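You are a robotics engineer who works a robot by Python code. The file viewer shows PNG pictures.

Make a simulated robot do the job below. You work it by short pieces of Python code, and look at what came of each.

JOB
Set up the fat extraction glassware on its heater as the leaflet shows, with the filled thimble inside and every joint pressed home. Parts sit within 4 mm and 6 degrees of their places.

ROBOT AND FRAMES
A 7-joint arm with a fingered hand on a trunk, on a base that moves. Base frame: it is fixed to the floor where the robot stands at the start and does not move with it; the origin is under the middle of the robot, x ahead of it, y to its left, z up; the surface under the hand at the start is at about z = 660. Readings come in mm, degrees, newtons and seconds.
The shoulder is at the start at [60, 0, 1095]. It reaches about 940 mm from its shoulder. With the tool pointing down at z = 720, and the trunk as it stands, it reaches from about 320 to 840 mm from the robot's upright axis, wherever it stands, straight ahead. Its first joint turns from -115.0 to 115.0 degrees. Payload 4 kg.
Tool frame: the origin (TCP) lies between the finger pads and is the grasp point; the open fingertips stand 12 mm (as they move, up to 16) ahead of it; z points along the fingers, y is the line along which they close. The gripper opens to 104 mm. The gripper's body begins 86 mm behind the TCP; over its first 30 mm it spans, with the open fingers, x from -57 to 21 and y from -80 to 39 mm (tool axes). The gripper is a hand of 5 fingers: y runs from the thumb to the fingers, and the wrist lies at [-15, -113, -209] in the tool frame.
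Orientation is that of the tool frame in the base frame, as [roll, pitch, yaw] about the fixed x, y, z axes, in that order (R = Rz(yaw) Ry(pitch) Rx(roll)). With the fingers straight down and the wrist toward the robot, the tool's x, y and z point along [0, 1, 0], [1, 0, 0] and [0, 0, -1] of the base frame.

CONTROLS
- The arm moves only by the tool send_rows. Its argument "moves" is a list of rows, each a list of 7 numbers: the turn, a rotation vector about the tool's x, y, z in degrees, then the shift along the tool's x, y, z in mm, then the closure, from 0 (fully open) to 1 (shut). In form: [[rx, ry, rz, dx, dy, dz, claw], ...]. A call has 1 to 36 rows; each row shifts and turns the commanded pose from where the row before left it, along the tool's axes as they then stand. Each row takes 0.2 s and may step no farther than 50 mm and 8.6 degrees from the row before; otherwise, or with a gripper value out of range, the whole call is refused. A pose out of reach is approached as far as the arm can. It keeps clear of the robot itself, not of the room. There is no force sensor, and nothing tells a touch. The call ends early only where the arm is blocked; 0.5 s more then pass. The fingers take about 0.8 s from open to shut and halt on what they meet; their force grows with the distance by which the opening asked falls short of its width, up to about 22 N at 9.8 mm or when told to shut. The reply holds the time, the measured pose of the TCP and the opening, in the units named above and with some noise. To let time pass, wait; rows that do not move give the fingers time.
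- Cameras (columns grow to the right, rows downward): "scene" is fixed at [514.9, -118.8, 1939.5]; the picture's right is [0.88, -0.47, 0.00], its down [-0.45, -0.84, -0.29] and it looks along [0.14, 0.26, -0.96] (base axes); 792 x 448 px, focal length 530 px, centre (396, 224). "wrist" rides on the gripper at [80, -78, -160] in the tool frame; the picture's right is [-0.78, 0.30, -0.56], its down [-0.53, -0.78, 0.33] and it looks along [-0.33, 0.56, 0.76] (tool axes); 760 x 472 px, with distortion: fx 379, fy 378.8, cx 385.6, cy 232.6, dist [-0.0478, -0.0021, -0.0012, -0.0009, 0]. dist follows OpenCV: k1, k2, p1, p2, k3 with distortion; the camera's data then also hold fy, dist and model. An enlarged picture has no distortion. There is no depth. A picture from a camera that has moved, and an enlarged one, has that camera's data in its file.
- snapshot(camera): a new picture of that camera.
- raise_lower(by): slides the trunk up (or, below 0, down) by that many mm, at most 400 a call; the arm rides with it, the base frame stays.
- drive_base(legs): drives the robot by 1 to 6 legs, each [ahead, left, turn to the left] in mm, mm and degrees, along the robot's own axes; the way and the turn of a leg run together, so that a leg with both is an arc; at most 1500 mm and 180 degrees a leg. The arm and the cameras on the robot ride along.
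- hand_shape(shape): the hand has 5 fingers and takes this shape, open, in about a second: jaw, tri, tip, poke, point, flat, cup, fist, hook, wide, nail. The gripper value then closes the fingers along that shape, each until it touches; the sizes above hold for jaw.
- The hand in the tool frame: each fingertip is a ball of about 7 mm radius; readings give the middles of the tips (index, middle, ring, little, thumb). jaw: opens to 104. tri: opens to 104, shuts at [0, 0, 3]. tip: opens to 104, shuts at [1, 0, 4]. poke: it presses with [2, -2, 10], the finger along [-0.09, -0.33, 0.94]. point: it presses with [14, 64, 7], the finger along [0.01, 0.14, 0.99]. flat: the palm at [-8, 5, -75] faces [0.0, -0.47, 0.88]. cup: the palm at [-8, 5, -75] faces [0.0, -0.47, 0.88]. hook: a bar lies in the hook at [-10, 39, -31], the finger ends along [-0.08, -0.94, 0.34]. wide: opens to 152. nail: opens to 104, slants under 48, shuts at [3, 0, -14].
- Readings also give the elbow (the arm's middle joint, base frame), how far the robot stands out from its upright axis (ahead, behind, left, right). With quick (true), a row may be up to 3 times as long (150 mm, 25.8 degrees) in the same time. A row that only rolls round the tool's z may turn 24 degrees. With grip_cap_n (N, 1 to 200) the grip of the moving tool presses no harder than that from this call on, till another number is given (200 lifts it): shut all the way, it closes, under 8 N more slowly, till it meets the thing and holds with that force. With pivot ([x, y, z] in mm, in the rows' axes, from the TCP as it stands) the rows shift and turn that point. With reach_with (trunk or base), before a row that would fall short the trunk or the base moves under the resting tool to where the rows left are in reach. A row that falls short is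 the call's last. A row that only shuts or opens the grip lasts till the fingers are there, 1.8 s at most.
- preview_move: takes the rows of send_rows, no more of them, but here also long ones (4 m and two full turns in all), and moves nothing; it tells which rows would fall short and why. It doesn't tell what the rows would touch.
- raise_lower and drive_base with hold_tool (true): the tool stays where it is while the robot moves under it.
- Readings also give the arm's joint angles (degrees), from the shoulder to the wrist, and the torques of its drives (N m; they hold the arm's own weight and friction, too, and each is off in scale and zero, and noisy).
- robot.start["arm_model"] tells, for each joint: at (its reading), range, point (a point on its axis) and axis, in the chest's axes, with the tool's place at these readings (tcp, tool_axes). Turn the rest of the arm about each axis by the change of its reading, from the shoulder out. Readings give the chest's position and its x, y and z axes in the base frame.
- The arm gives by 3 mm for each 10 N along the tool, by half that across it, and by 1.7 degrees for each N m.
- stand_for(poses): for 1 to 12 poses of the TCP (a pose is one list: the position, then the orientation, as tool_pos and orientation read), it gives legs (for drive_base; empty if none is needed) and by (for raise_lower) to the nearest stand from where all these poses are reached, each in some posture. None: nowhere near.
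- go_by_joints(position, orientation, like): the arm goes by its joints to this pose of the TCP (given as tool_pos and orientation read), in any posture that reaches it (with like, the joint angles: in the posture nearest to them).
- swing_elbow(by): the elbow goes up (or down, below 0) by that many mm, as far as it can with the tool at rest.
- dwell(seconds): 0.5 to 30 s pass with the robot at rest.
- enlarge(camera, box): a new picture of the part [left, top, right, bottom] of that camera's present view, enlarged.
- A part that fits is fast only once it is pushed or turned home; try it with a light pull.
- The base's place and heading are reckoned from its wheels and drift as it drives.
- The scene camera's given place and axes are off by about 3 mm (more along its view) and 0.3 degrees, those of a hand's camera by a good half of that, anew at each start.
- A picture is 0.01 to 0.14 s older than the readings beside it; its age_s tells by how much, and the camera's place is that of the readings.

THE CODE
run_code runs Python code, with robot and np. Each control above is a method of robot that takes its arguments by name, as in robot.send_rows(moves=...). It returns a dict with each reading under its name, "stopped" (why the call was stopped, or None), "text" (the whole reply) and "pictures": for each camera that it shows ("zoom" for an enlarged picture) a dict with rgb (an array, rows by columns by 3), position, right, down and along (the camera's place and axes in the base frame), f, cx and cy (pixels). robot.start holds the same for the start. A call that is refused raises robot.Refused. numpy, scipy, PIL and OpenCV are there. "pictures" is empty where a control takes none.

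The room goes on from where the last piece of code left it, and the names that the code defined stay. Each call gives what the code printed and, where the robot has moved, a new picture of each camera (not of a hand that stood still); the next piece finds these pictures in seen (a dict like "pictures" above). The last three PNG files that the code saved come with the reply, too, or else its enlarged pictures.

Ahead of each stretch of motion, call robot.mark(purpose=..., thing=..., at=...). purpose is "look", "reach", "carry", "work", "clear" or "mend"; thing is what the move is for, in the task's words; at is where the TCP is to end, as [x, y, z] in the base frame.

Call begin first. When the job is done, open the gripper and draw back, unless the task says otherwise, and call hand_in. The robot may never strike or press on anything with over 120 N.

Request:
begin()

```text
The code runs in /workdir/runs/start0.
t: 0.0
tool_pos: [451.2, 321.5, 1099.9]
orientation: [-179.9, 0.1, 90.1]
gripper_width: 103.3
shape: jaw
fingertips: [[6.3, 57.9, 3.2], [-11.6, 59.3, 3.5], [-27.7, 58.6, 0.8], [-42.3, 57.1, -18.9], [0.2, -58.5, 1.6]]
joint angles: [-29.8, 14.9, 21.4, 96.8, -43.4, 51.4, 71.9]
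joint torques: [0.36, -10.81, 0.41, -7.42, -0.57, -0.36, -0.05]
elbow: [135.7, 43.9, 1431.1]
trunk travel left (down, up): [-675.0, 315.0]
robot x, y, heading: [0.7, -3.2, 0.3]
stands out: [528.0, 276.0, 361.0, 276.0]
chest position: [1.3, 1.3, 1093.7]
chest axes: [[1.0, 0.0, -0.0009], [0.0, 1.0, -0.0015], [0.0009, 0.0015, 1.0]]
at 0 s; pictures: scene, wrist
```

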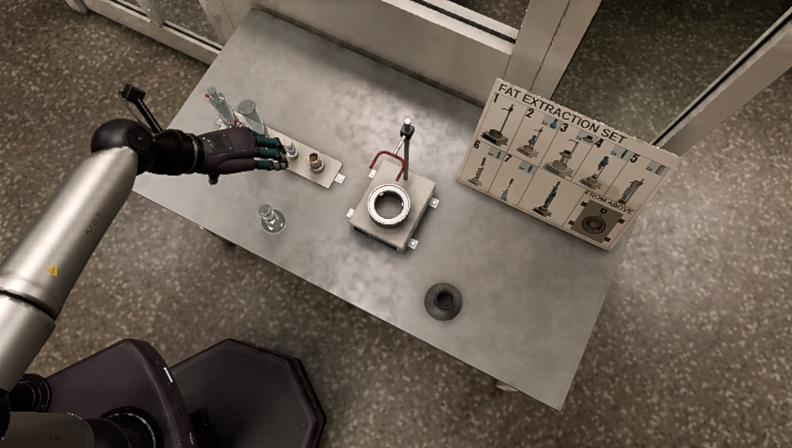

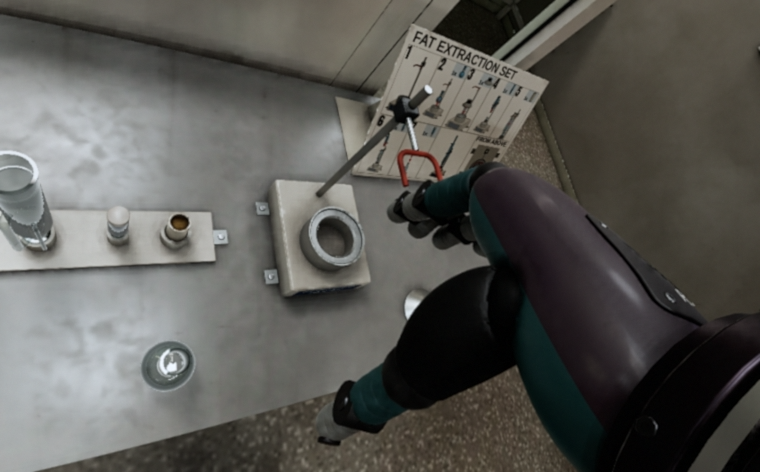

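```python
from PIL import Image
import cv2
print(robot.start.keys())
print(robot.start['arm_model'])
def save(r,name):
    Image.fromarray(r).save(name)
z=robot.enlarge(camera='scene',box=[450,70,690,260])
print(z.keys(), z['pictures'].keys())
p=z['pictures']['zoom']; print(p['rgb'].shape,{k:v for k,v in p.items() if k!='rgb'})
save(p['rgb'],'leaf.png')
z=robot.enlarge(camera='scene',box=[190,70,370,250]); save(z['pictures']['zoom']['rgb'],'rack.png')
z=robot.enlarge(camera='scene',box=[330,105,480,335]); save(z['pictures']['zoom']['rgb'],'heater.png')
```

```text
dict_keys(['stopped', 'text', 't', 'tool_pos', 'orientation', 'gripper_width', 'shape', 'fingertips', 'joint angles', 'joint torques', 'elbow', 'trunk travel left (down, up)', 'robot x, y, heading', 'stands out', 'chest position', 'chest axes', 'pictures', 'arm_model'])
{'at': [-29.78, 14.93, 21.38, 96.79, -43.44, 51.36, 71.93], 'range': [[-112.0, 112.0], [-18.0, 155.0], [-147.0, 147.0], [2.0, 152.0], [-164.0, 164.0], [-115.0, 115.0], [-172.0, 172.0]], 'point': [[59.1, -1.4, -99.8], [59.0, -1.6, 0.2], [82.4, 11.7, 101.7], [137.0, 42.7, 338.5], [200.8, 126.0, 299.2], [336.3, 302.9, 215.7], [378.5, 303.0, 159.8]], 'axis': [[0.0009, 0.0015, -1.0], [-0.4967, 0.8679, 0.0008], [0.2228, 0.1266, 0.9666], [-0.7683, 0.6331, 0.0942], [0.5696, 0.7433, -0.3509], [-0.7587, 0.3113, -0.5722], [0.6026, 0.0016, -0.7981]], 'slides': [False, False, False, False, False, False, False], 'tcp': [450.0, 318.3, 6.6], 'tool_axes': [[-0.0001, 1.0, 0.002], [1.0, 0.0001, 0.0009], [0.0009, 0.002, -1.0]]}
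dict_keys(['stopped', 'text', '2.36 times; it has an f, cx and cy of its own', 'pictures']) dict_keys(['zoom'])
(448, 792, 3) {'position': array([ 514.9, -118.8, 1939.5]), 'right': array([ 0.8821, -0.471 ,  0.    ]), 'down': array([-0.4506, -0.8439, -0.2911]), 'along': array([ 0.1371,  0.2568, -0.9567]), 'f': 1248.9, 'cx': -14.3, 'cy': 363.1, 'age_s': 0.045}
at 0 s; pictures: leaf.png, rack.png, heater.png
```

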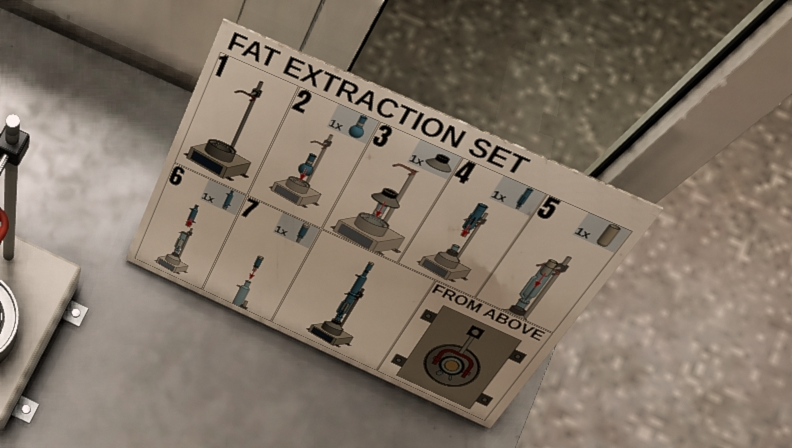

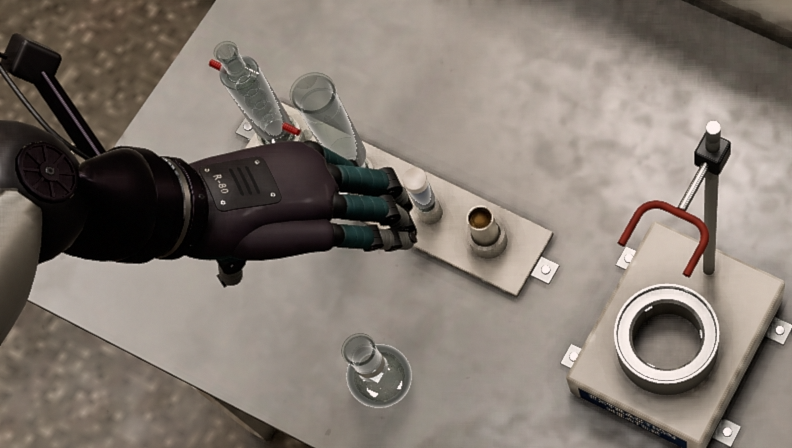

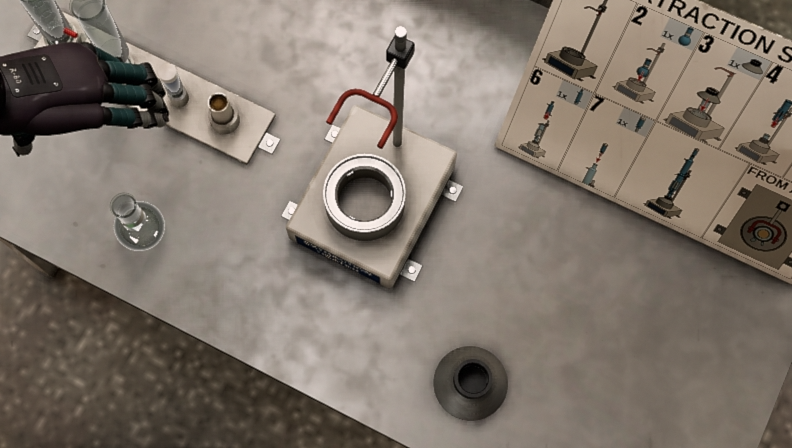

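```python
def zoom(cam,box,name=None):
    z=robot.enlarge(camera=cam,box=[int(b) for b in box]); p=z['pictures']['zoom']
    if name: save(p['rgb'],name)
    return p
# rectified leaflet from several zooms
def unproj_plane(p,u,v,P0,n):
    d=p['along']+p['right']*(u-p['cx'])/p['f']+p['down']*(v-p['cy'])/p['f']
    t=np.dot(P0-p['position'],n)/np.dot(d,n); return p['position']+t*d
pa=zoom('scene',[470,85,580,160],'a.png')
pb=zoom('scene',[545,120,660,215],'b.png')
pc=zoom('scene',[455,140,570,225],'c.png')
```

```text
at 0 s; pictures: a.png, b.png, c.png
```

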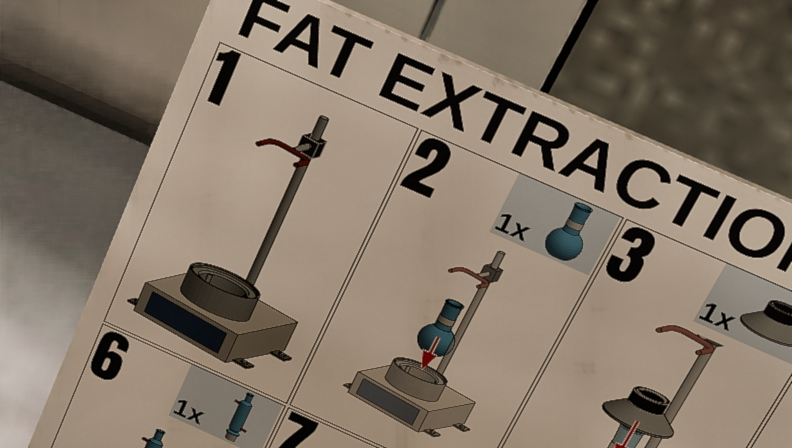

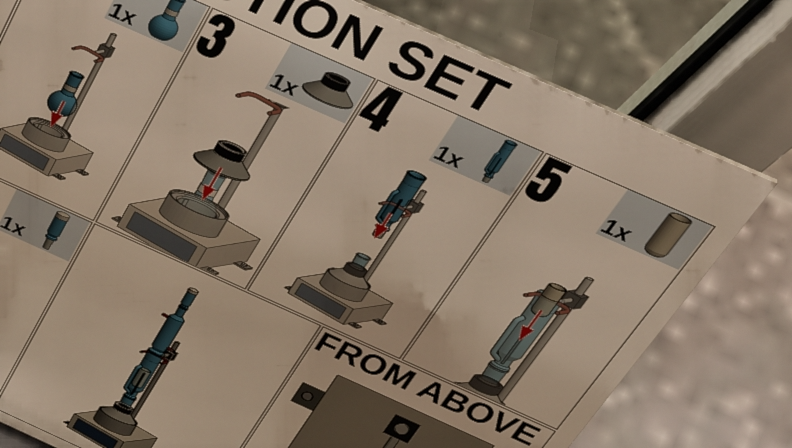

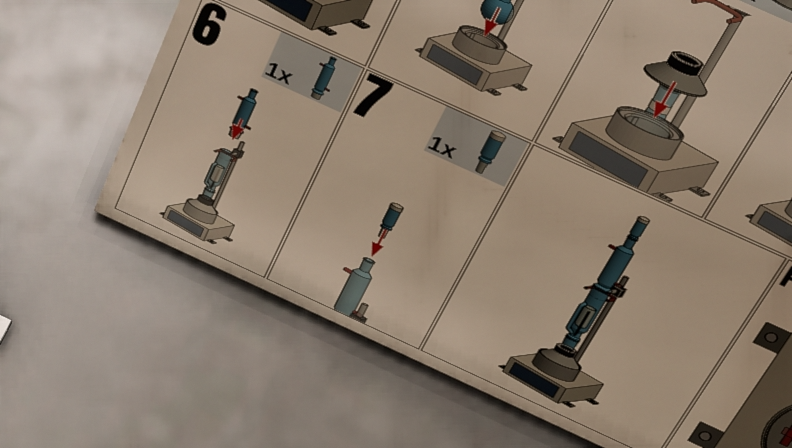

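```python
S0=robot.start['pictures']['scene']
def mosaic(box,sc=6):
    # full-res mosaic of scene view region; output px = sc*(u-l), sc*(v-t)
    l,t,r,b=box
    W=int((r-l)*sc);H=int((b-t)*sc)
    out=np.zeros((H,W,3),np.uint8)
    for y in range(t,b,70):
        for x in range(l,r,128):
            x0=min(max(x-2,0),792-132); y0=min(max(y-2,0),448-75)
            p=zoom('scene',[x0,y0,x0+132,y0+74])
            s=p['f']/S0['f']
            # zoom px -> scene px
            a=sc/s
            M=np.array([[a,0,sc*(S0['cx']-l)-a*p['cx']],[0,a,sc*(S0['cy']-t)-a*p['cy']]])
            w=cv2.warpAffine(p['rgb'],M,(W,H),flags=cv2.INTER_LINEAR,borderMode=cv2.BORDER_REPLICATE)
            ys=slice(int((y-t)*sc),int(min(y+70,b)-t)*sc); xs=slice(int((x-l)*sc),int(min(x+128,r)-l)*sc)
            out[ys,xs]=w[ys,xs]
    return out
m=mosaic([450,70,690,260])
src=np.float32([[497.5,78],[683,157],[611,252],[457,181]])
src=(src-[450,70])*6
Hh=cv2.getPerspectiveTransform(np.float32(src),np.float32([[0,0],[1800,0],[1800,1270],[0,1270]]))
rect=cv2.warpPerspective(m,Hh,(1800,1270),flags=cv2.INTER_CUBIC)
rect=np.clip(rect*1.5,0,255).astype(np.uint8)
save(rect,'rect.png')
save(cv2.resize(rect[680:1260,700:1800],None,fx=1.5,fy=1.5,interpolation=cv2.INTER_CUBIC),'rect2.png')
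save(cv2.resize(rect[150:720,700:1800],None,fx=1.5,fy=1.5,interpolation=cv2.INTER_CUBIC),'rect3.png')
```

```text
at 0 s; pictures: rect.png, rect2.png, rect3.png
```

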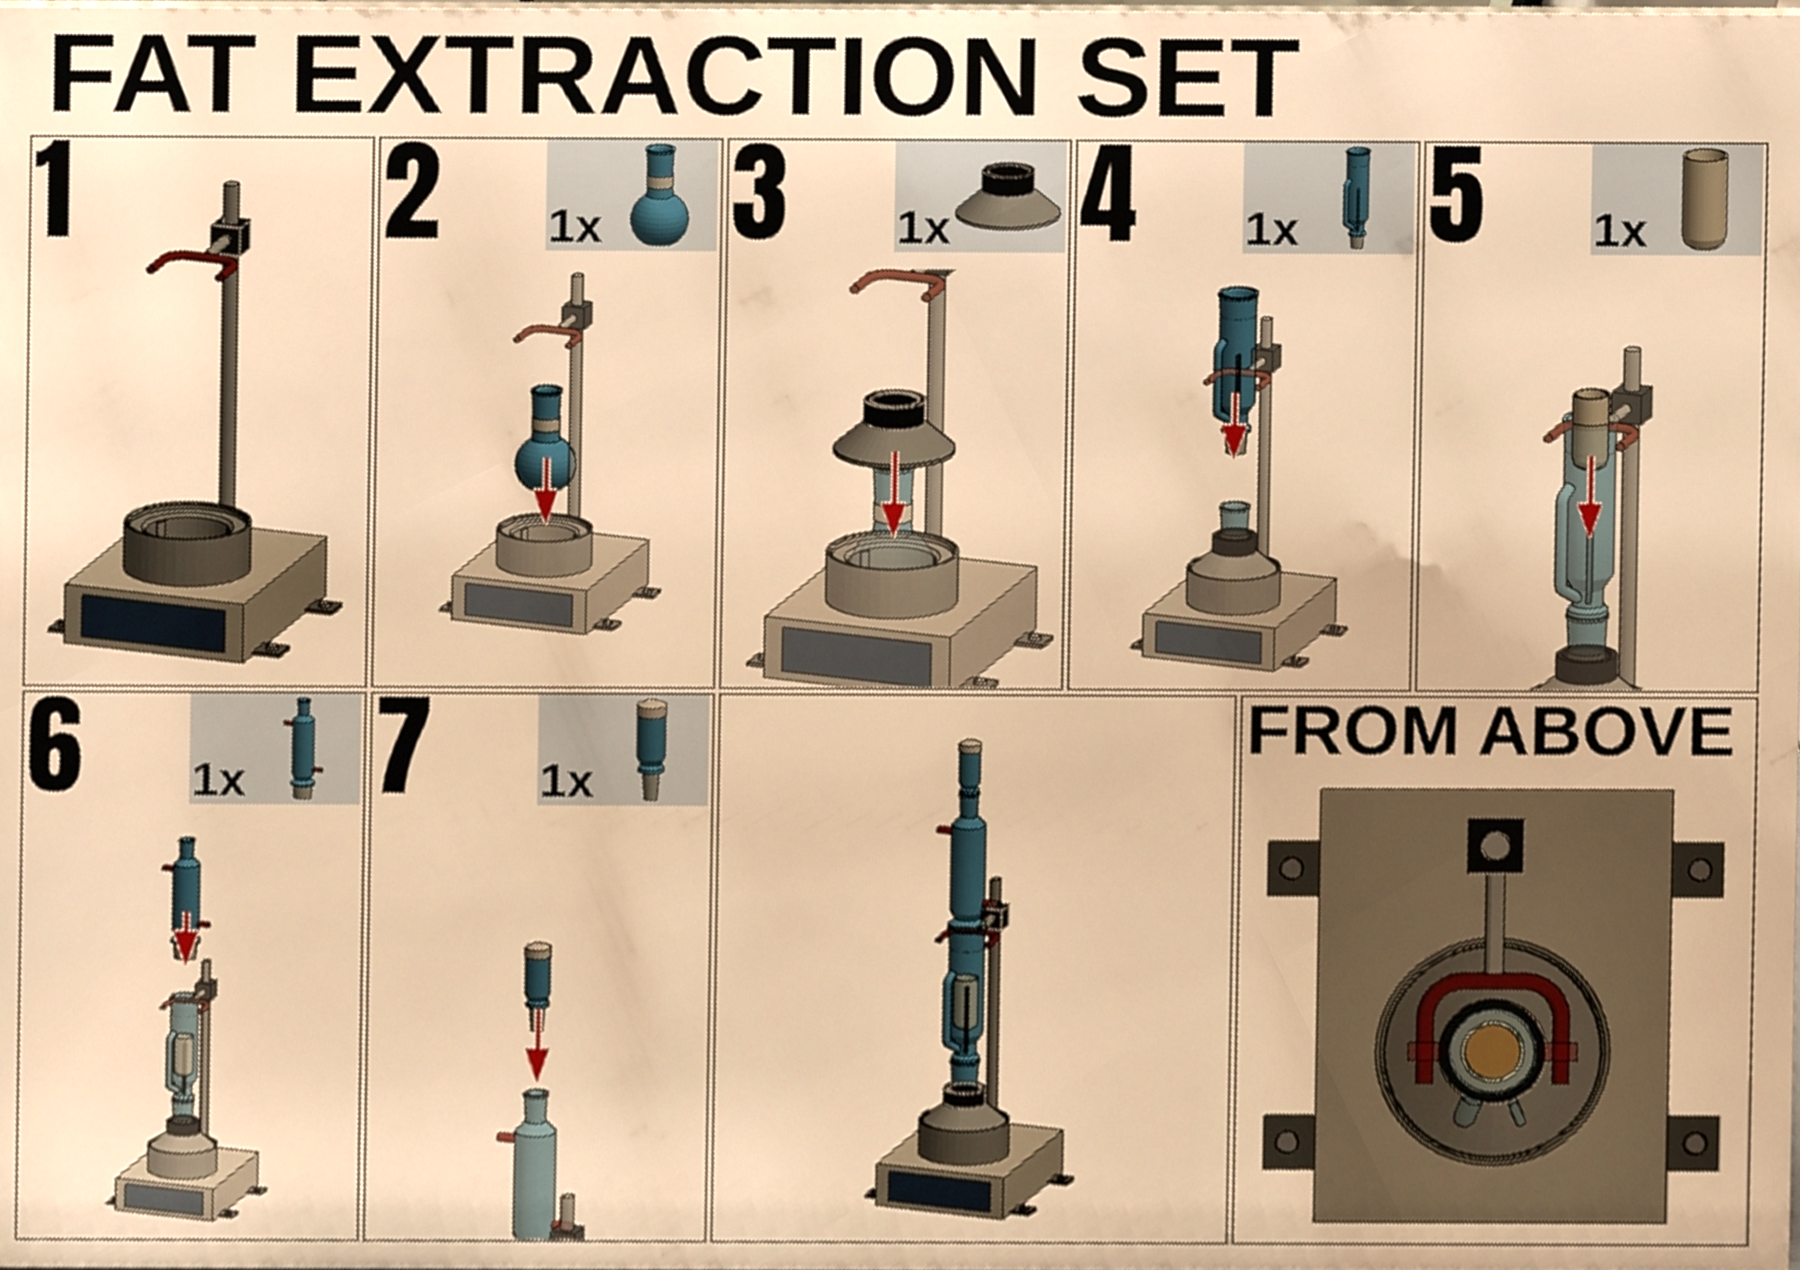

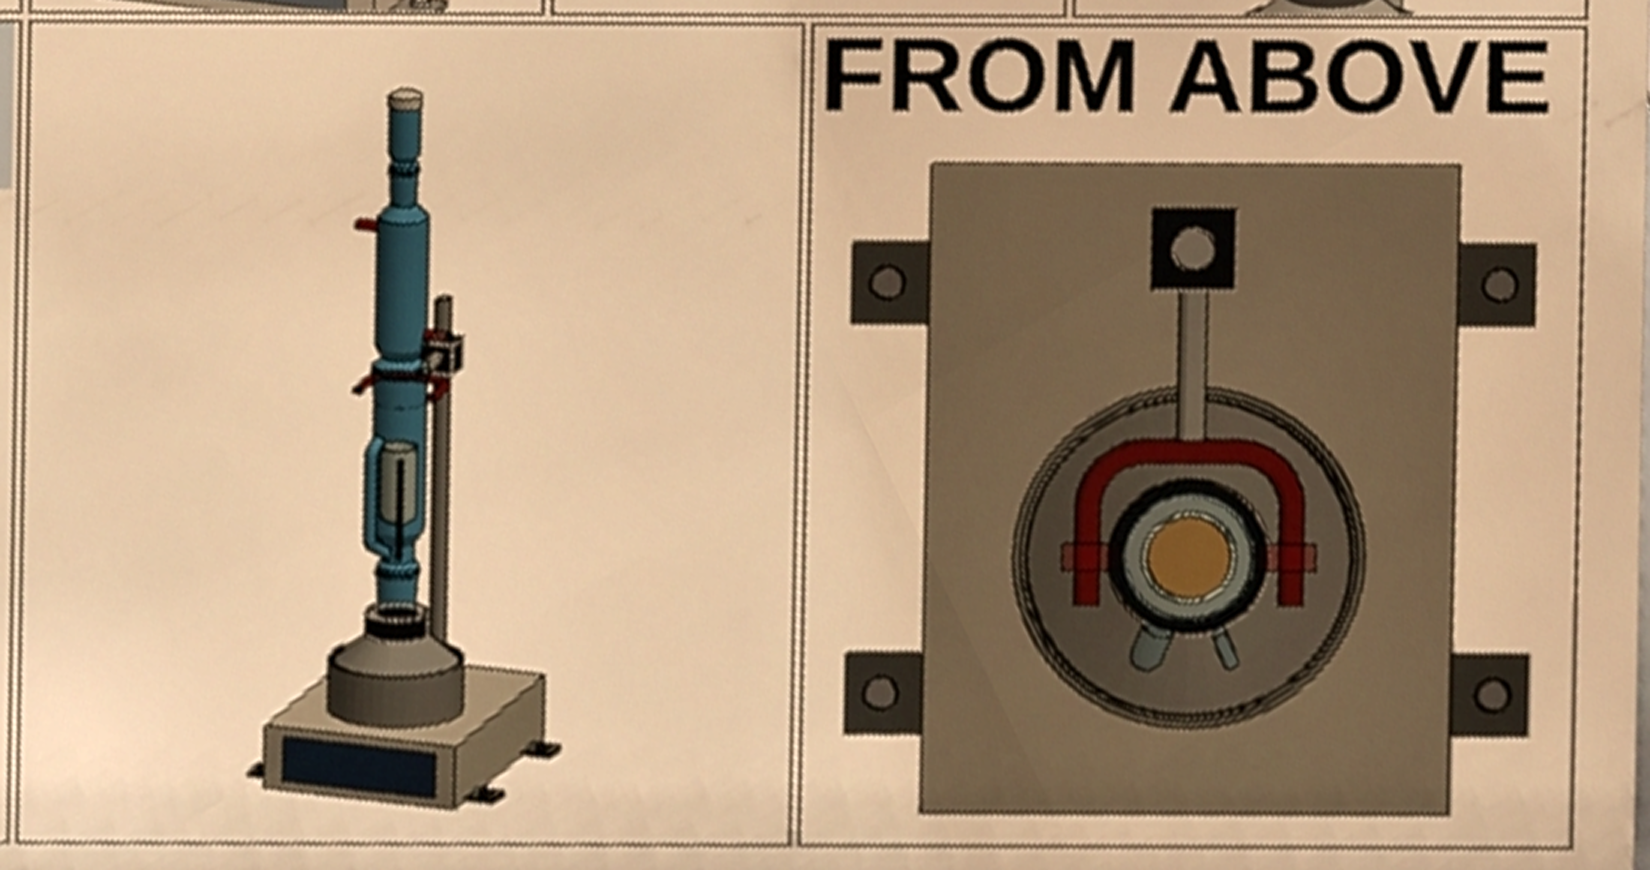

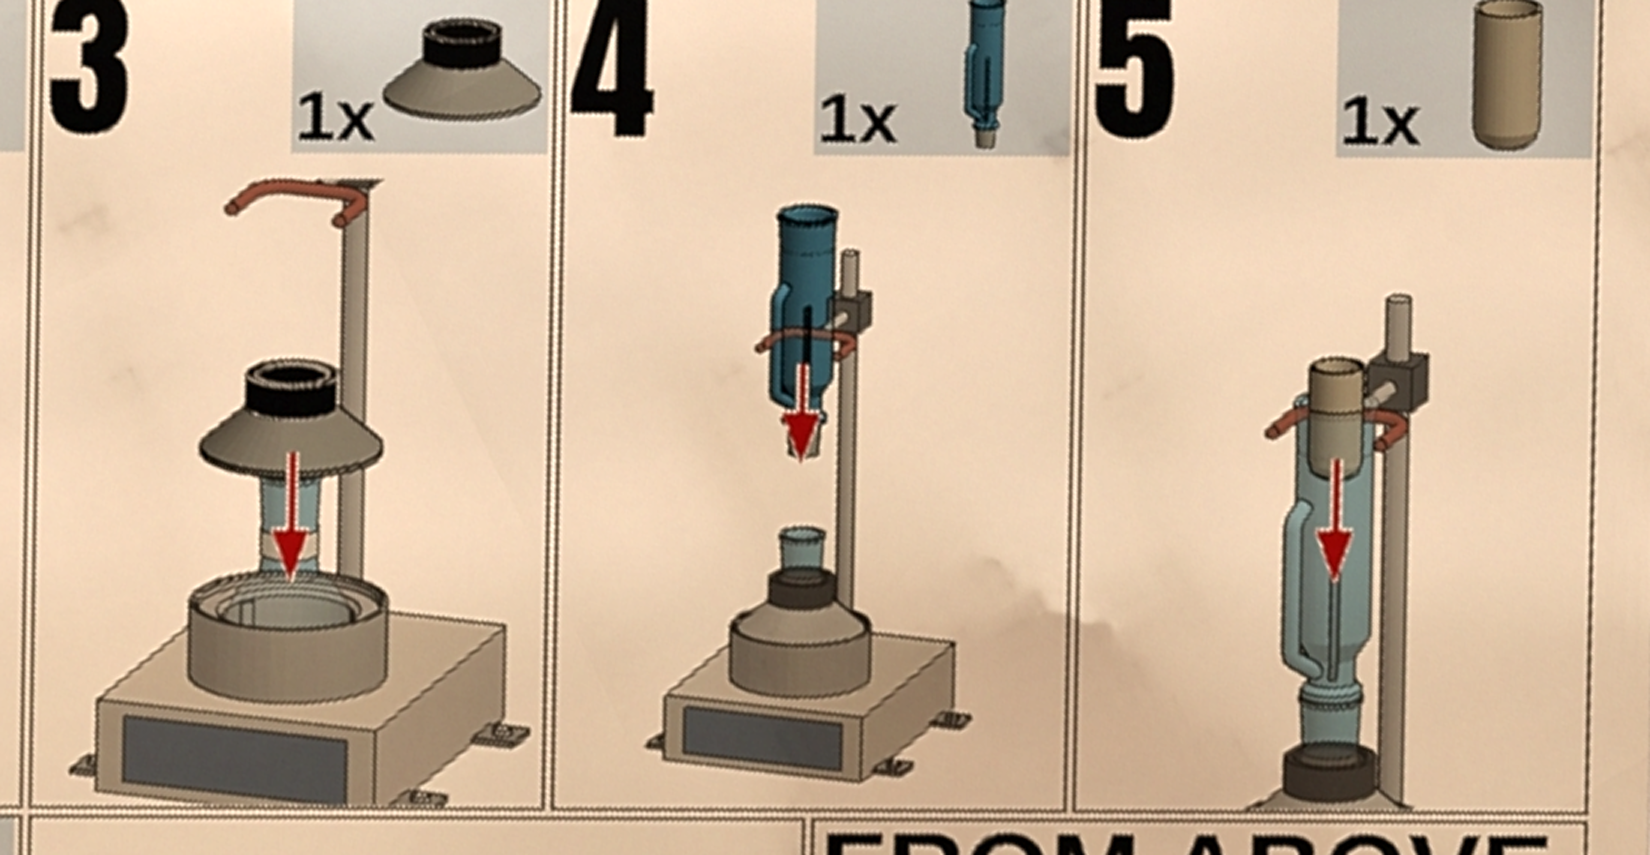

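```python
A1=zoom('scene',[180,75,312,149],'a.png')
A2=zoom('scene',[245,125,377,199],'b.png')
A3=zoom('scene',[210,175,342,249],'c.png')
for a in (A1,A2,A3): print(a['f'],a['cx'],a['cy'])
W0=robot.start['pictures']['wrist']; print({k:v for k,v in W0.items() if k!='rgb'})
```

```text
3178.1 1296.0 896.0
3178.1 906.0 596.0
3178.1 1116.0 296.0
{'position': array([ 374.1,  402.3, 1259.6]), 'right': array([ 0.2968, -0.7761,  0.5564]), 'down': array([-0.7769, -0.5351, -0.3319]), 'along': array([ 0.5553, -0.3338, -0.7617]), 'f': 379.0, 'cx': 385.6, 'cy': 232.6, 'fy': 378.8, 'dist': array([-0.0478, -0.0021, -0.0012, -0.0009,  0.    ]), 'model': 'radial', 'age_s': 0.046}
at 0 s; pictures: a.png, b.png, c.png
```

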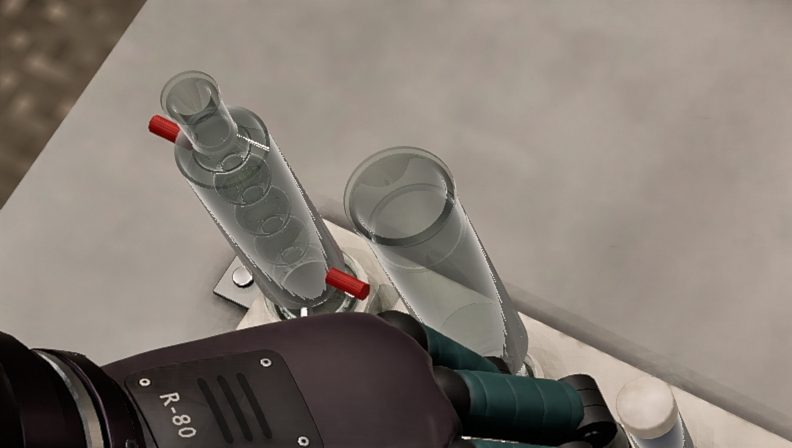

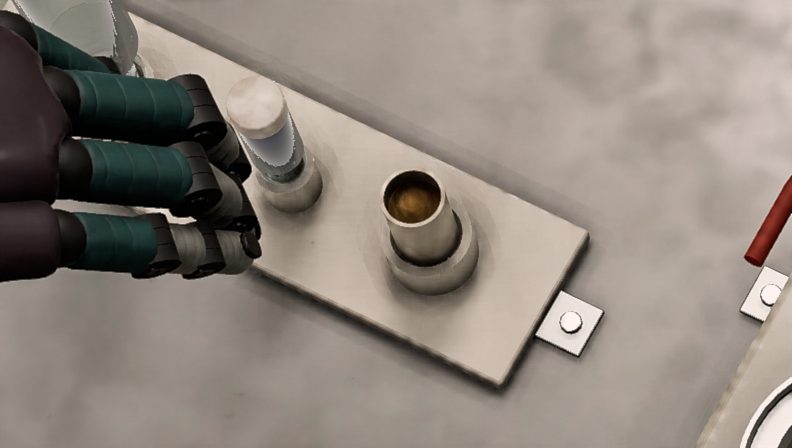

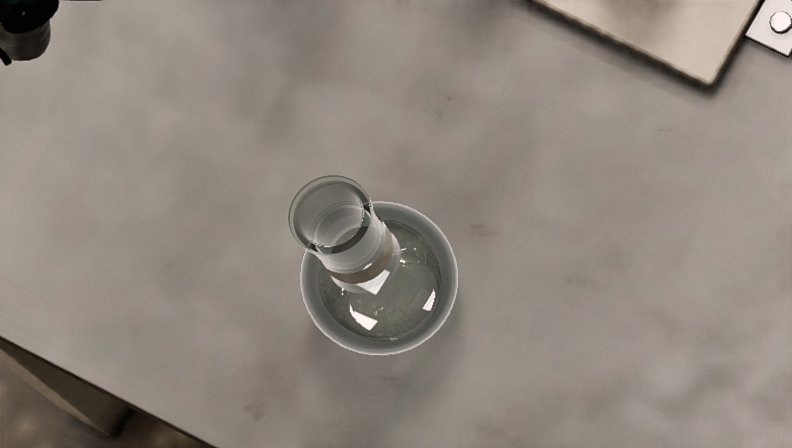

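```python
B1=zoom('wrist',[0,130,240,280],'a.png')
B2=zoom('wrist',[105,325,232,404],'b.png')
B3=zoom('wrist',[220,160,440,310],'c.png')
for a in (B1,B2,B3): print({k:v for k,v in a.items() if k!='rgb'}, a['rgb'].shape)
```

```text
{'position': array([ 374.1,  402.3, 1259.6]), 'right': array([ 0.2968, -0.7761,  0.5564]), 'down': array([-0.7769, -0.5351, -0.3319]), 'along': array([ 0.5553, -0.3338, -0.7617]), 'f': 1093.1, 'cx': 1182.4, 'cy': 319.5, 'age_s': 0.046} (473, 760, 3)
{'position': array([ 374.1,  402.3, 1259.6]), 'right': array([ 0.2968, -0.7761,  0.5564]), 'down': array([-0.7769, -0.5351, -0.3319]), 'along': array([ 0.5553, -0.3338, -0.7617]), 'f': 2094.9, 'cx': 1616.2, 'cy': -517.5, 'age_s': 0.046} (473, 760, 3)
{'position': array([ 374.1,  402.3, 1259.6]), 'right': array([ 0.2968, -0.7761,  0.5564]), 'down': array([-0.7769, -0.5351, -0.3319]), 'along': array([ 0.5553, -0.3338, -0.7617]), 'f': 1180.6, 'cx': 555.6, 'cy': 228.1, 'age_s': 0.046} (473, 760, 3)
at 0 s; pictures: a.png, b.png, c.png
```

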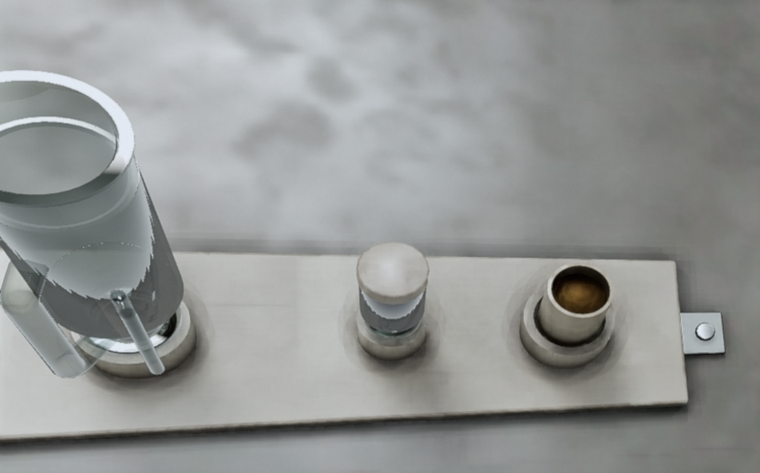

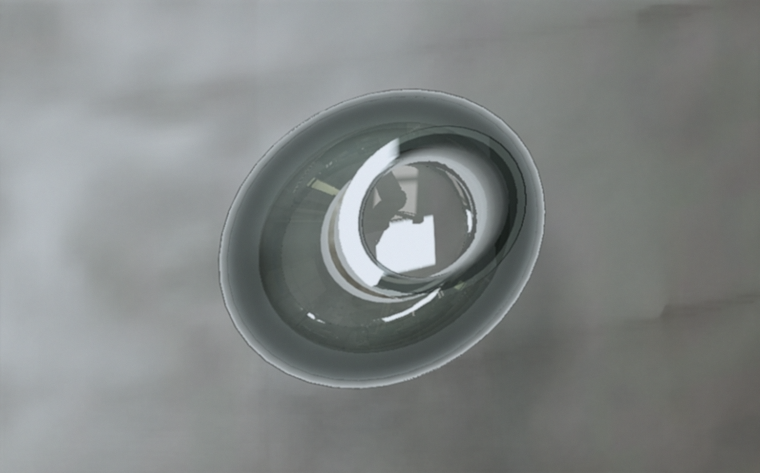

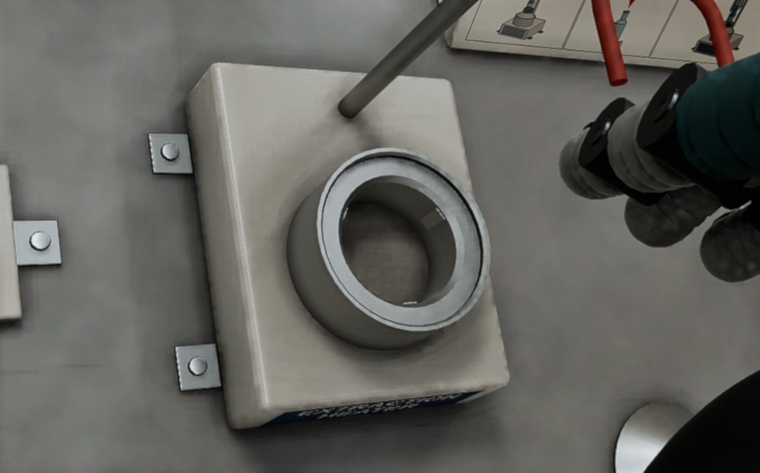

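```python
A4=zoom('scene',[325,168,457,242],'a.png')
A5=zoom('scene',[330,112,462,186],'b.png')
A6=zoom('scene',[378,265,510,339],'c.png')
```

```text
at 0 s; pictures: a.png, b.png, c.png
```

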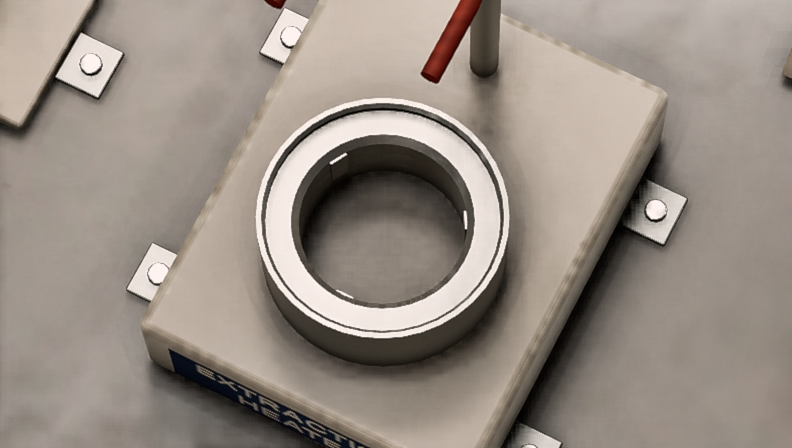

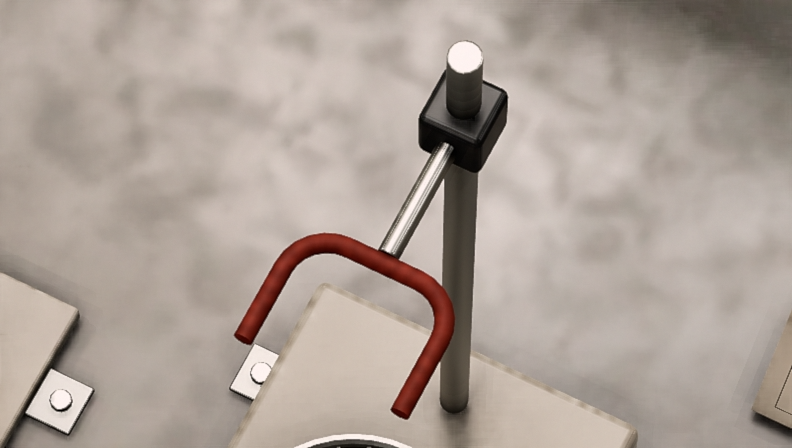

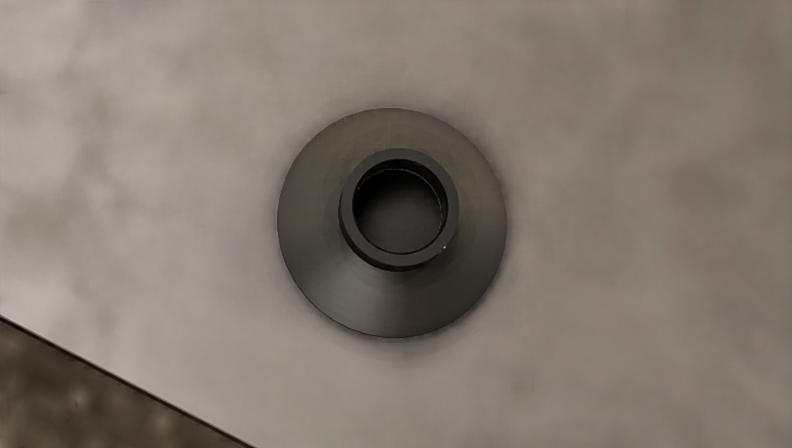

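```python
B4=zoom('wrist',[330,78,510,190],'a.png')
B5=zoom('wrist',[270,198,397,277],'b.png')
B6=zoom('wrist',[90,190,217,269],'c.png')
```

```text
at 0 s; pictures: a.png, b.png, c.png
```

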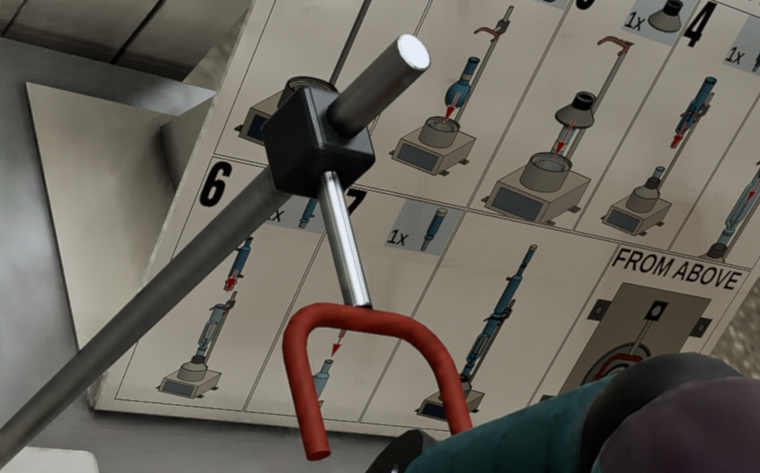

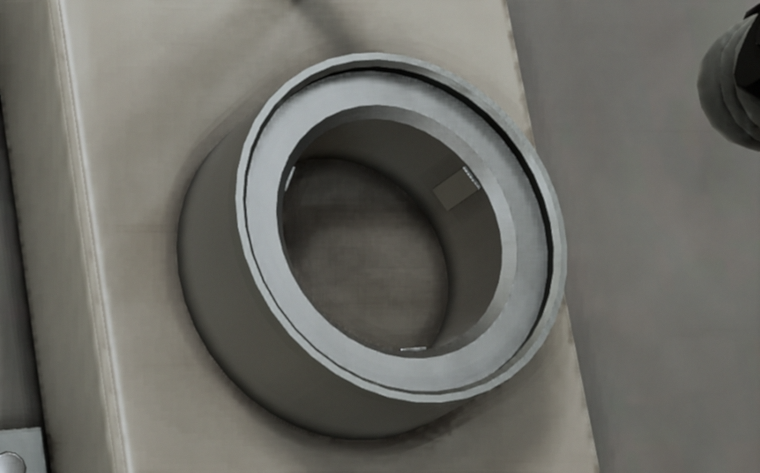

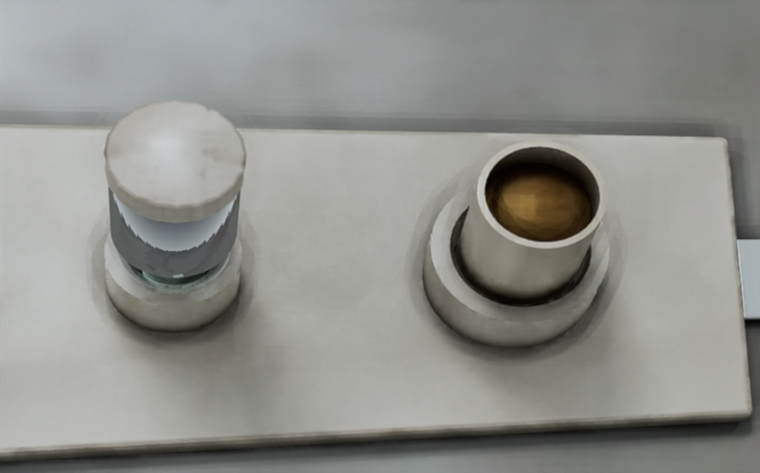

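```python
np.set_printoptions(precision=1,suppress=True,linewidth=160)
from scipy.spatial.transform import Rotation as Rot
from scipy.optimize import least_squares
def ray(p,u,v):
    if 'dist' in p:
        K=np.array([[p['f'],0,p['cx']],[0,p['fy'],p['cy']],[0,0,1.]])
        x,y=cv2.undistortPoints(np.array([[[u,v]]],float),K,p['dist'])[0,0]
    else: x,y=(u-p['cx'])/p['f'],(v-p['cy'])/p['f']
    d=p['along']+p['right']*x+p['down']*y
    return np.array(p['position'],float),d/np.linalg.norm(d)
def proj(p,P):
    P=np.atleast_2d(P)-p['position']
    x=P@p['right']/(P@p['along']); y=P@p['down']/(P@p['along'])
    if 'dist' in p:
        k1,k2,p1,p2,k3=p['dist']; r2=x*x+y*y; g=1+k1*r2+k2*r2*r2
        x,y=x*g+2*p1*x*y+p2*(r2+2*x*x), y*g+p1*(r2+2*y*y)+2*p2*x*y
        return np.c_[x*p['f']+p['cx'],y*p['fy']+p['cy']]
    return np.c_[x*p['f']+p['cx'],y*p['f']+p['cy']]
def tri(*obs):
    A=np.zeros((3,3));b=np.zeros(3);rs=[]
    for p,u,v in obs:
        o,d=ray(p,u,v);M=np.eye(3)-np.outer(d,d);A+=M;b+=M@o;rs.append((o,M))
    X=np.linalg.solve(A,b)
    return X,[round(float(np.linalg.norm(M@(X-o))),1) for o,M in rs]
def atz(p,u,v,z):
    o,d=ray(p,u,v); return o+d*(z-o[2])/d[2]
print('rack bolt',tri((A2,570,321),(B1,705,330)), tri((A2,570,321),(B3,40,240)))
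print('heater bolt BL',tri((A4,290,36),(B3,170,151)))
print('heater bolt FL',tri((A4,158,272),(B3,197,365)))
print('rod top',tri((A5,465,56),(B4,413,52)))
print('rod base',tri((A4,484,66),(B3,348,107)))
print('clamp tip L',tri((A5,243,338),(B4,318,454)))
print('well top',tri((A4,383,218),(B5,401,228)))
print('thimble top',tri((A2,413,198),(B6,541,194)))
print('tube top',tri((A2,255,103),(B6,175,152)))
print('flask top',tri((A3,331,215),(B2,446,209)))
print('flask ball',tri((A3,380,278),(B2,383,238)))
print('extr top',tri((A1,401,197),(B1,32,139)))
```

```text
rack bolt (array([627.5, 403.6, 653.6]), [2.2, 2.2]) (array([627.4, 403.6, 653.5]), [2.4, 2.4])
heater bolt BL (array([710.1, 373.7, 654.4]), [2.0, 2.0])
heater bolt FL (array([610.1, 303.8, 655.8]), [2.5, 2.5])
rod top (array([ 767.2,  306.1, 1006.1]), [1.1, 1.1])
rod base (array([769.1, 306.4, 701.1]), [0.8, 0.8])
clamp tip L (array([664.2, 269.7, 961. ]), [1.5, 1.5])
well top (array([693.7, 254.5, 738.3]), [2.2, 2.2])
thimble top (array([588.8, 459.8, 713.4]), [2.2, 2.2])
tube top (array([548.2, 519. , 735.3]), [2.2, 2.2])
flask top (array([426.6, 367.6, 766.9]), [2.9, 2.9])
flask ball (array([426. , 369.8, 677.3]), [3.7, 3.7])
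extr top (array([498.8, 594.2, 829.7]), [1.9, 1.9])
at 0 s; pictures: none, as the robot has not moved
```

```python
def dia(p,P,px): return px/p['f']*np.dot(np.array(P)-p['position'],p['along'])
print('well outer',dia(A4,[693.7,254.5,738],253),'inner step',dia(A4,[693.7,254.5,738],240),'chamfer',dia(A4,[693.7,254.5,738],183),'bore',dia(A4,[693.7,254.5,735],168))
print('flask ball',dia(A3,[426,369,680],156),'rim',dia(A3,[426,369,767],83))
print('thimble',dia(A2,[588,460,713],64),'tube',dia(A2,[548,519,735],60),'extr',dia(A1,[499,594,830],110))
c=atz(A6,392,223,652); print('cover',c,dia(A6,c,230))
for z in (680,685,690,695): c2=atz(A6,400,205,z); print(z,c2,dia(A6,c2,117),dia(A6,c2,93))
for u,v in [(133,192),(560,410),(253,5),(640,215),(300,286)]: print('table',atz(S0,u,v,650))
for z in (830,850,870,890): print(z,atz(A1,190,98,z))
for z in (670,680,690,700): print(z,atz(A1,313,290,z))
print('rack corners',atz(A2,590,232,657),atz(A2,501,386,657),atz(A1,322,217,657))
print('leaflet',atz(S0,457,181,652),atz(S0,611,252,652))
for i in range(3):
    r=robot.snapshot(camera='wrist'); print(r.keys()); p=r['pictures']['wrist']; print(p['position'],p['along']*1000,p['right']*1000)
print(r['text'])
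```

```text
well outer 101.08950266196784 inner step 95.89518039079954 chamfer 73.12007504798464 bore 67.27834484755043
flask ball 64.69734432522577 rim 32.24857518643215
thimble 26.824588779459425 tube 24.933202857052958 extr 42.99922532330638
cover [707.8  -2.  652. ] 93.22722778576491
680 [709.9   0.2 680. ] 46.469574753065785 36.93735429089845
685 [709.1  -0.2 685. ] 46.28509847377613 36.790719299668204
690 [708.4  -0.7 690. ] 46.10062219448646 36.64408430843796
695 [707.6  -1.2 695. ] 45.91614591519681 36.49744931720772
table [139.2 624.9 650. ]
table [ 821.8 -344.5  650. ]
table [ 646.4 1011.1  650. ]
table [1261.5  -45.4  650. ]
table [416.6 198.  650. ]
830 [443.7 675.5 830. ]
850 [444.9 661.2 850. ]
870 [446.2 646.9 870. ]
890 [447.5 632.6 890. ]
670 [444.7 674.9 670. ]
680 [445.3 668.6 680. ]
690 [445.8 662.3 690. ]
700 [446.4 656.1 700. ]
rack corners [655.2 437.2 657. ] [589.4 390.9 657. ] [461.9 714.9 657. ]
leaflet [894.7 255.2 652. ] [1139.1  -91.   652. ]
dict_keys(['stopped', 'text', 'taken', 'pictures'])
[ 374.1  402.3 1259.6] [ 555.3 -333.8 -761.7] [ 296.8 -776.1  556.4]
dict_keys(['stopped', 'text', 'taken', 'pictures'])
[ 374.1  402.3 1259.6] [ 555.3 -333.8 -761.7] [ 296.8 -776.1  556.4]
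dict_keys(['stopped', 'text', 'taken', 'pictures'])
[ 374.1  402.3 1259.6] [ 555.3 -333.8 -761.7] [ 296.8 -776.1  556.4]
taken
at 0 s; pictures: none, as the robot has not moved
```

```python
AM=robot.start['arm_model']
def fk(q,chest=None):
    R=np.eye(3);t=np.zeros(3);pts=[]
    for i in range(7):
        a=np.array(AM['axis'][i]);a/=np.linalg.norm(a);c=np.array(AM['point'][i])
        pts.append(R@c+t)
        Ri=Rot.from_rotvec(a*np.radians(q[i]-AM['at'][i])).as_matrix()
        t=R@(c-Ri@c)+t; R=R@Ri
    ch=np.array([1.3,1.3,1093.7]) if chest is None else np.array(chest)
    return R@np.array(AM['tcp'])+t+ch, R@np.array(AM['tool_axes']).T, np.array(pts)+ch
lo=np.array(AM['range'])[:,0];hi=np.array(AM['range'])[:,1]
def ik(P,R,q0,chz=1093.7):
    def f(q):
        p,r,_=fk(q,[1.3,1.3,chz])
        return np.r_[p-P,Rot.from_matrix(R.T@r).as_rotvec()*300,(q-q0)*0.01]
    s=least_squares(f,np.clip(q0,lo+1,hi-1),bounds=(lo,hi))
    return s.x,np.linalg.norm(s.fun[:6])
def Rside(az,pitch=0):
    # tool z at azimuth az, pitched down by pitch; x up
    a=np.radians(az);p=np.radians(pitch)
    z=np.array([np.cos(a)*np.cos(p),np.sin(a)*np.cos(p),-np.sin(p)])
    y=np.array([np.sin(a),-np.cos(a),0]); return np.c_[np.cross(y,z),y,z]
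def rpy(R): return Rot.from_matrix(R).as_euler('xyz',degrees=True)
def Rof(o): return Rot.from_euler('xyz',o,degrees=True).as_matrix()
q0=np.array(robot.start['joint angles'])
tests={'flask':([426,368,752],Rside(50,0)),'flask35':([426,368,752],Rside(35,0)),'flask p20':([426,368,752],Rside(55,20)),'well':([694,254,803],Rside(45,0)),
'cover':([708,-1,685],Rside(25,60)),'coverH':([694,254,770],Rside(35,60)),
'extr35':([499,594,765],Rside(35)),'extr55':([499,594,765],Rside(55)),'extrH':([694,254,900],Rside(35)),
'thim':([589,460,705],Rside(45,50)),'thimH':([694,254,980],Rside(45,50)),
'cond35':([444,675,760],Rside(35)),'cond65':([444,675,760],Rside(65)),'condH':([694,254,1050],Rside(65)),
'tube':([548,519,720],Rside(50,30)),'tubeH':([694,254,1170],Rside(50,30))}
for k,(P,R) in tests.items():
    q,e=ik(np.array(P,float),R,q0); print(k,q,round(e,1),'elbow',fk(q)[2][3])
print(robot.stand_for(poses=[list(map(float,P))+list(map(float,rpy(R))) for k,(P,R) in tests.items() if k not in('cond35','extr35','flask35','tube')])['text'])
```

```text
flask [ -38.6   96.2   21.8   94.2   22.6 -108.3   74.1] 0.0 elbow [ 332.3  216.8 1056.6]
flask35 [ -52.3   93.9   17.7   86.4   51.8 -104.3   79.5] 0.0 elbow [ 273.8  276.1 1070.5]
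flask p20 [-51.3  80.1   7.7 106.   37.3 -83.4  75.1] 0.0 elbow [ 275.6  268.9 1154.6]
well [-10.6  87.4  18.5  78.8   3.3 -77.1  70.7] 0.0 elbow [ 404.    63.8 1110. ]
cover [-33.9  88.2 -42.9  76.7   4.6  -2.9 110.2] 0.0 elbow [ 350.5  194.9 1105.6]
coverH [-48.5  74.4 -30.5  71.2 -38.7  19.8 145.1] 0.0 elbow [ 283.7  252.1 1188.3]
extr35 [-62.5 116.2  61.   15.7  15.9 -82.3  33.2] 0.0 elbow [205.4 278.4 939.7]
extr55 [-48.9 103.5  35.1  48.5  18.2 -77.9  50.1] 0.0 elbow [ 284.1  256.2 1012.5]
extrH [-23.2  71.    8.6  88.1  28.7 -75.2  72.8] 0.0 elbow [ 364.4  129.9 1208.2]
thim [-69.2  88.5 -33.4  60.1 -45.4  24.3 172. ] 0.0 elbow [ 184.6  326.7 1103.7]
thimH [-52.4  48.7 -38.   87.1 -25.9   8.4 119.4] 0.0 elbow [ 220.7  207.5 1325.4]
cond35 [-75.7 117.4  70.7   2.   13.6 -76.4  27.7] 40.5 elbow [137.4 301.1 933.5]
cond65 [-56.4 108.8  41.3  35.9  10.6 -68.4  46.7] 0.0 elbow [244.  275.8 981.9]
condH [  2.3  51.   22.   97.8 -19.2 -53.4  84.1] 0.0 elbow [ 331.9  -11.4 1314.3]
tube [-46.7  88.9  19.5  62.5  50.9 -59.3  33. ] 0.0 elbow [ 300.3  254.3 1100.9]
tubeH [-50.6  29.2 -37.5  90.6 -13.5   0.3 103.2] 0.0 elbow [ 168.3  131.1 1399.8]
solution.py:74: UserWarning: Gimbal lock detected. Setting third angle to zero since it is not possible to uniquely determine all angles.
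legs: [[0.0, 75.0, 0.0]]
by: -100.0
at 0 s; pictures: scene, wrist
```

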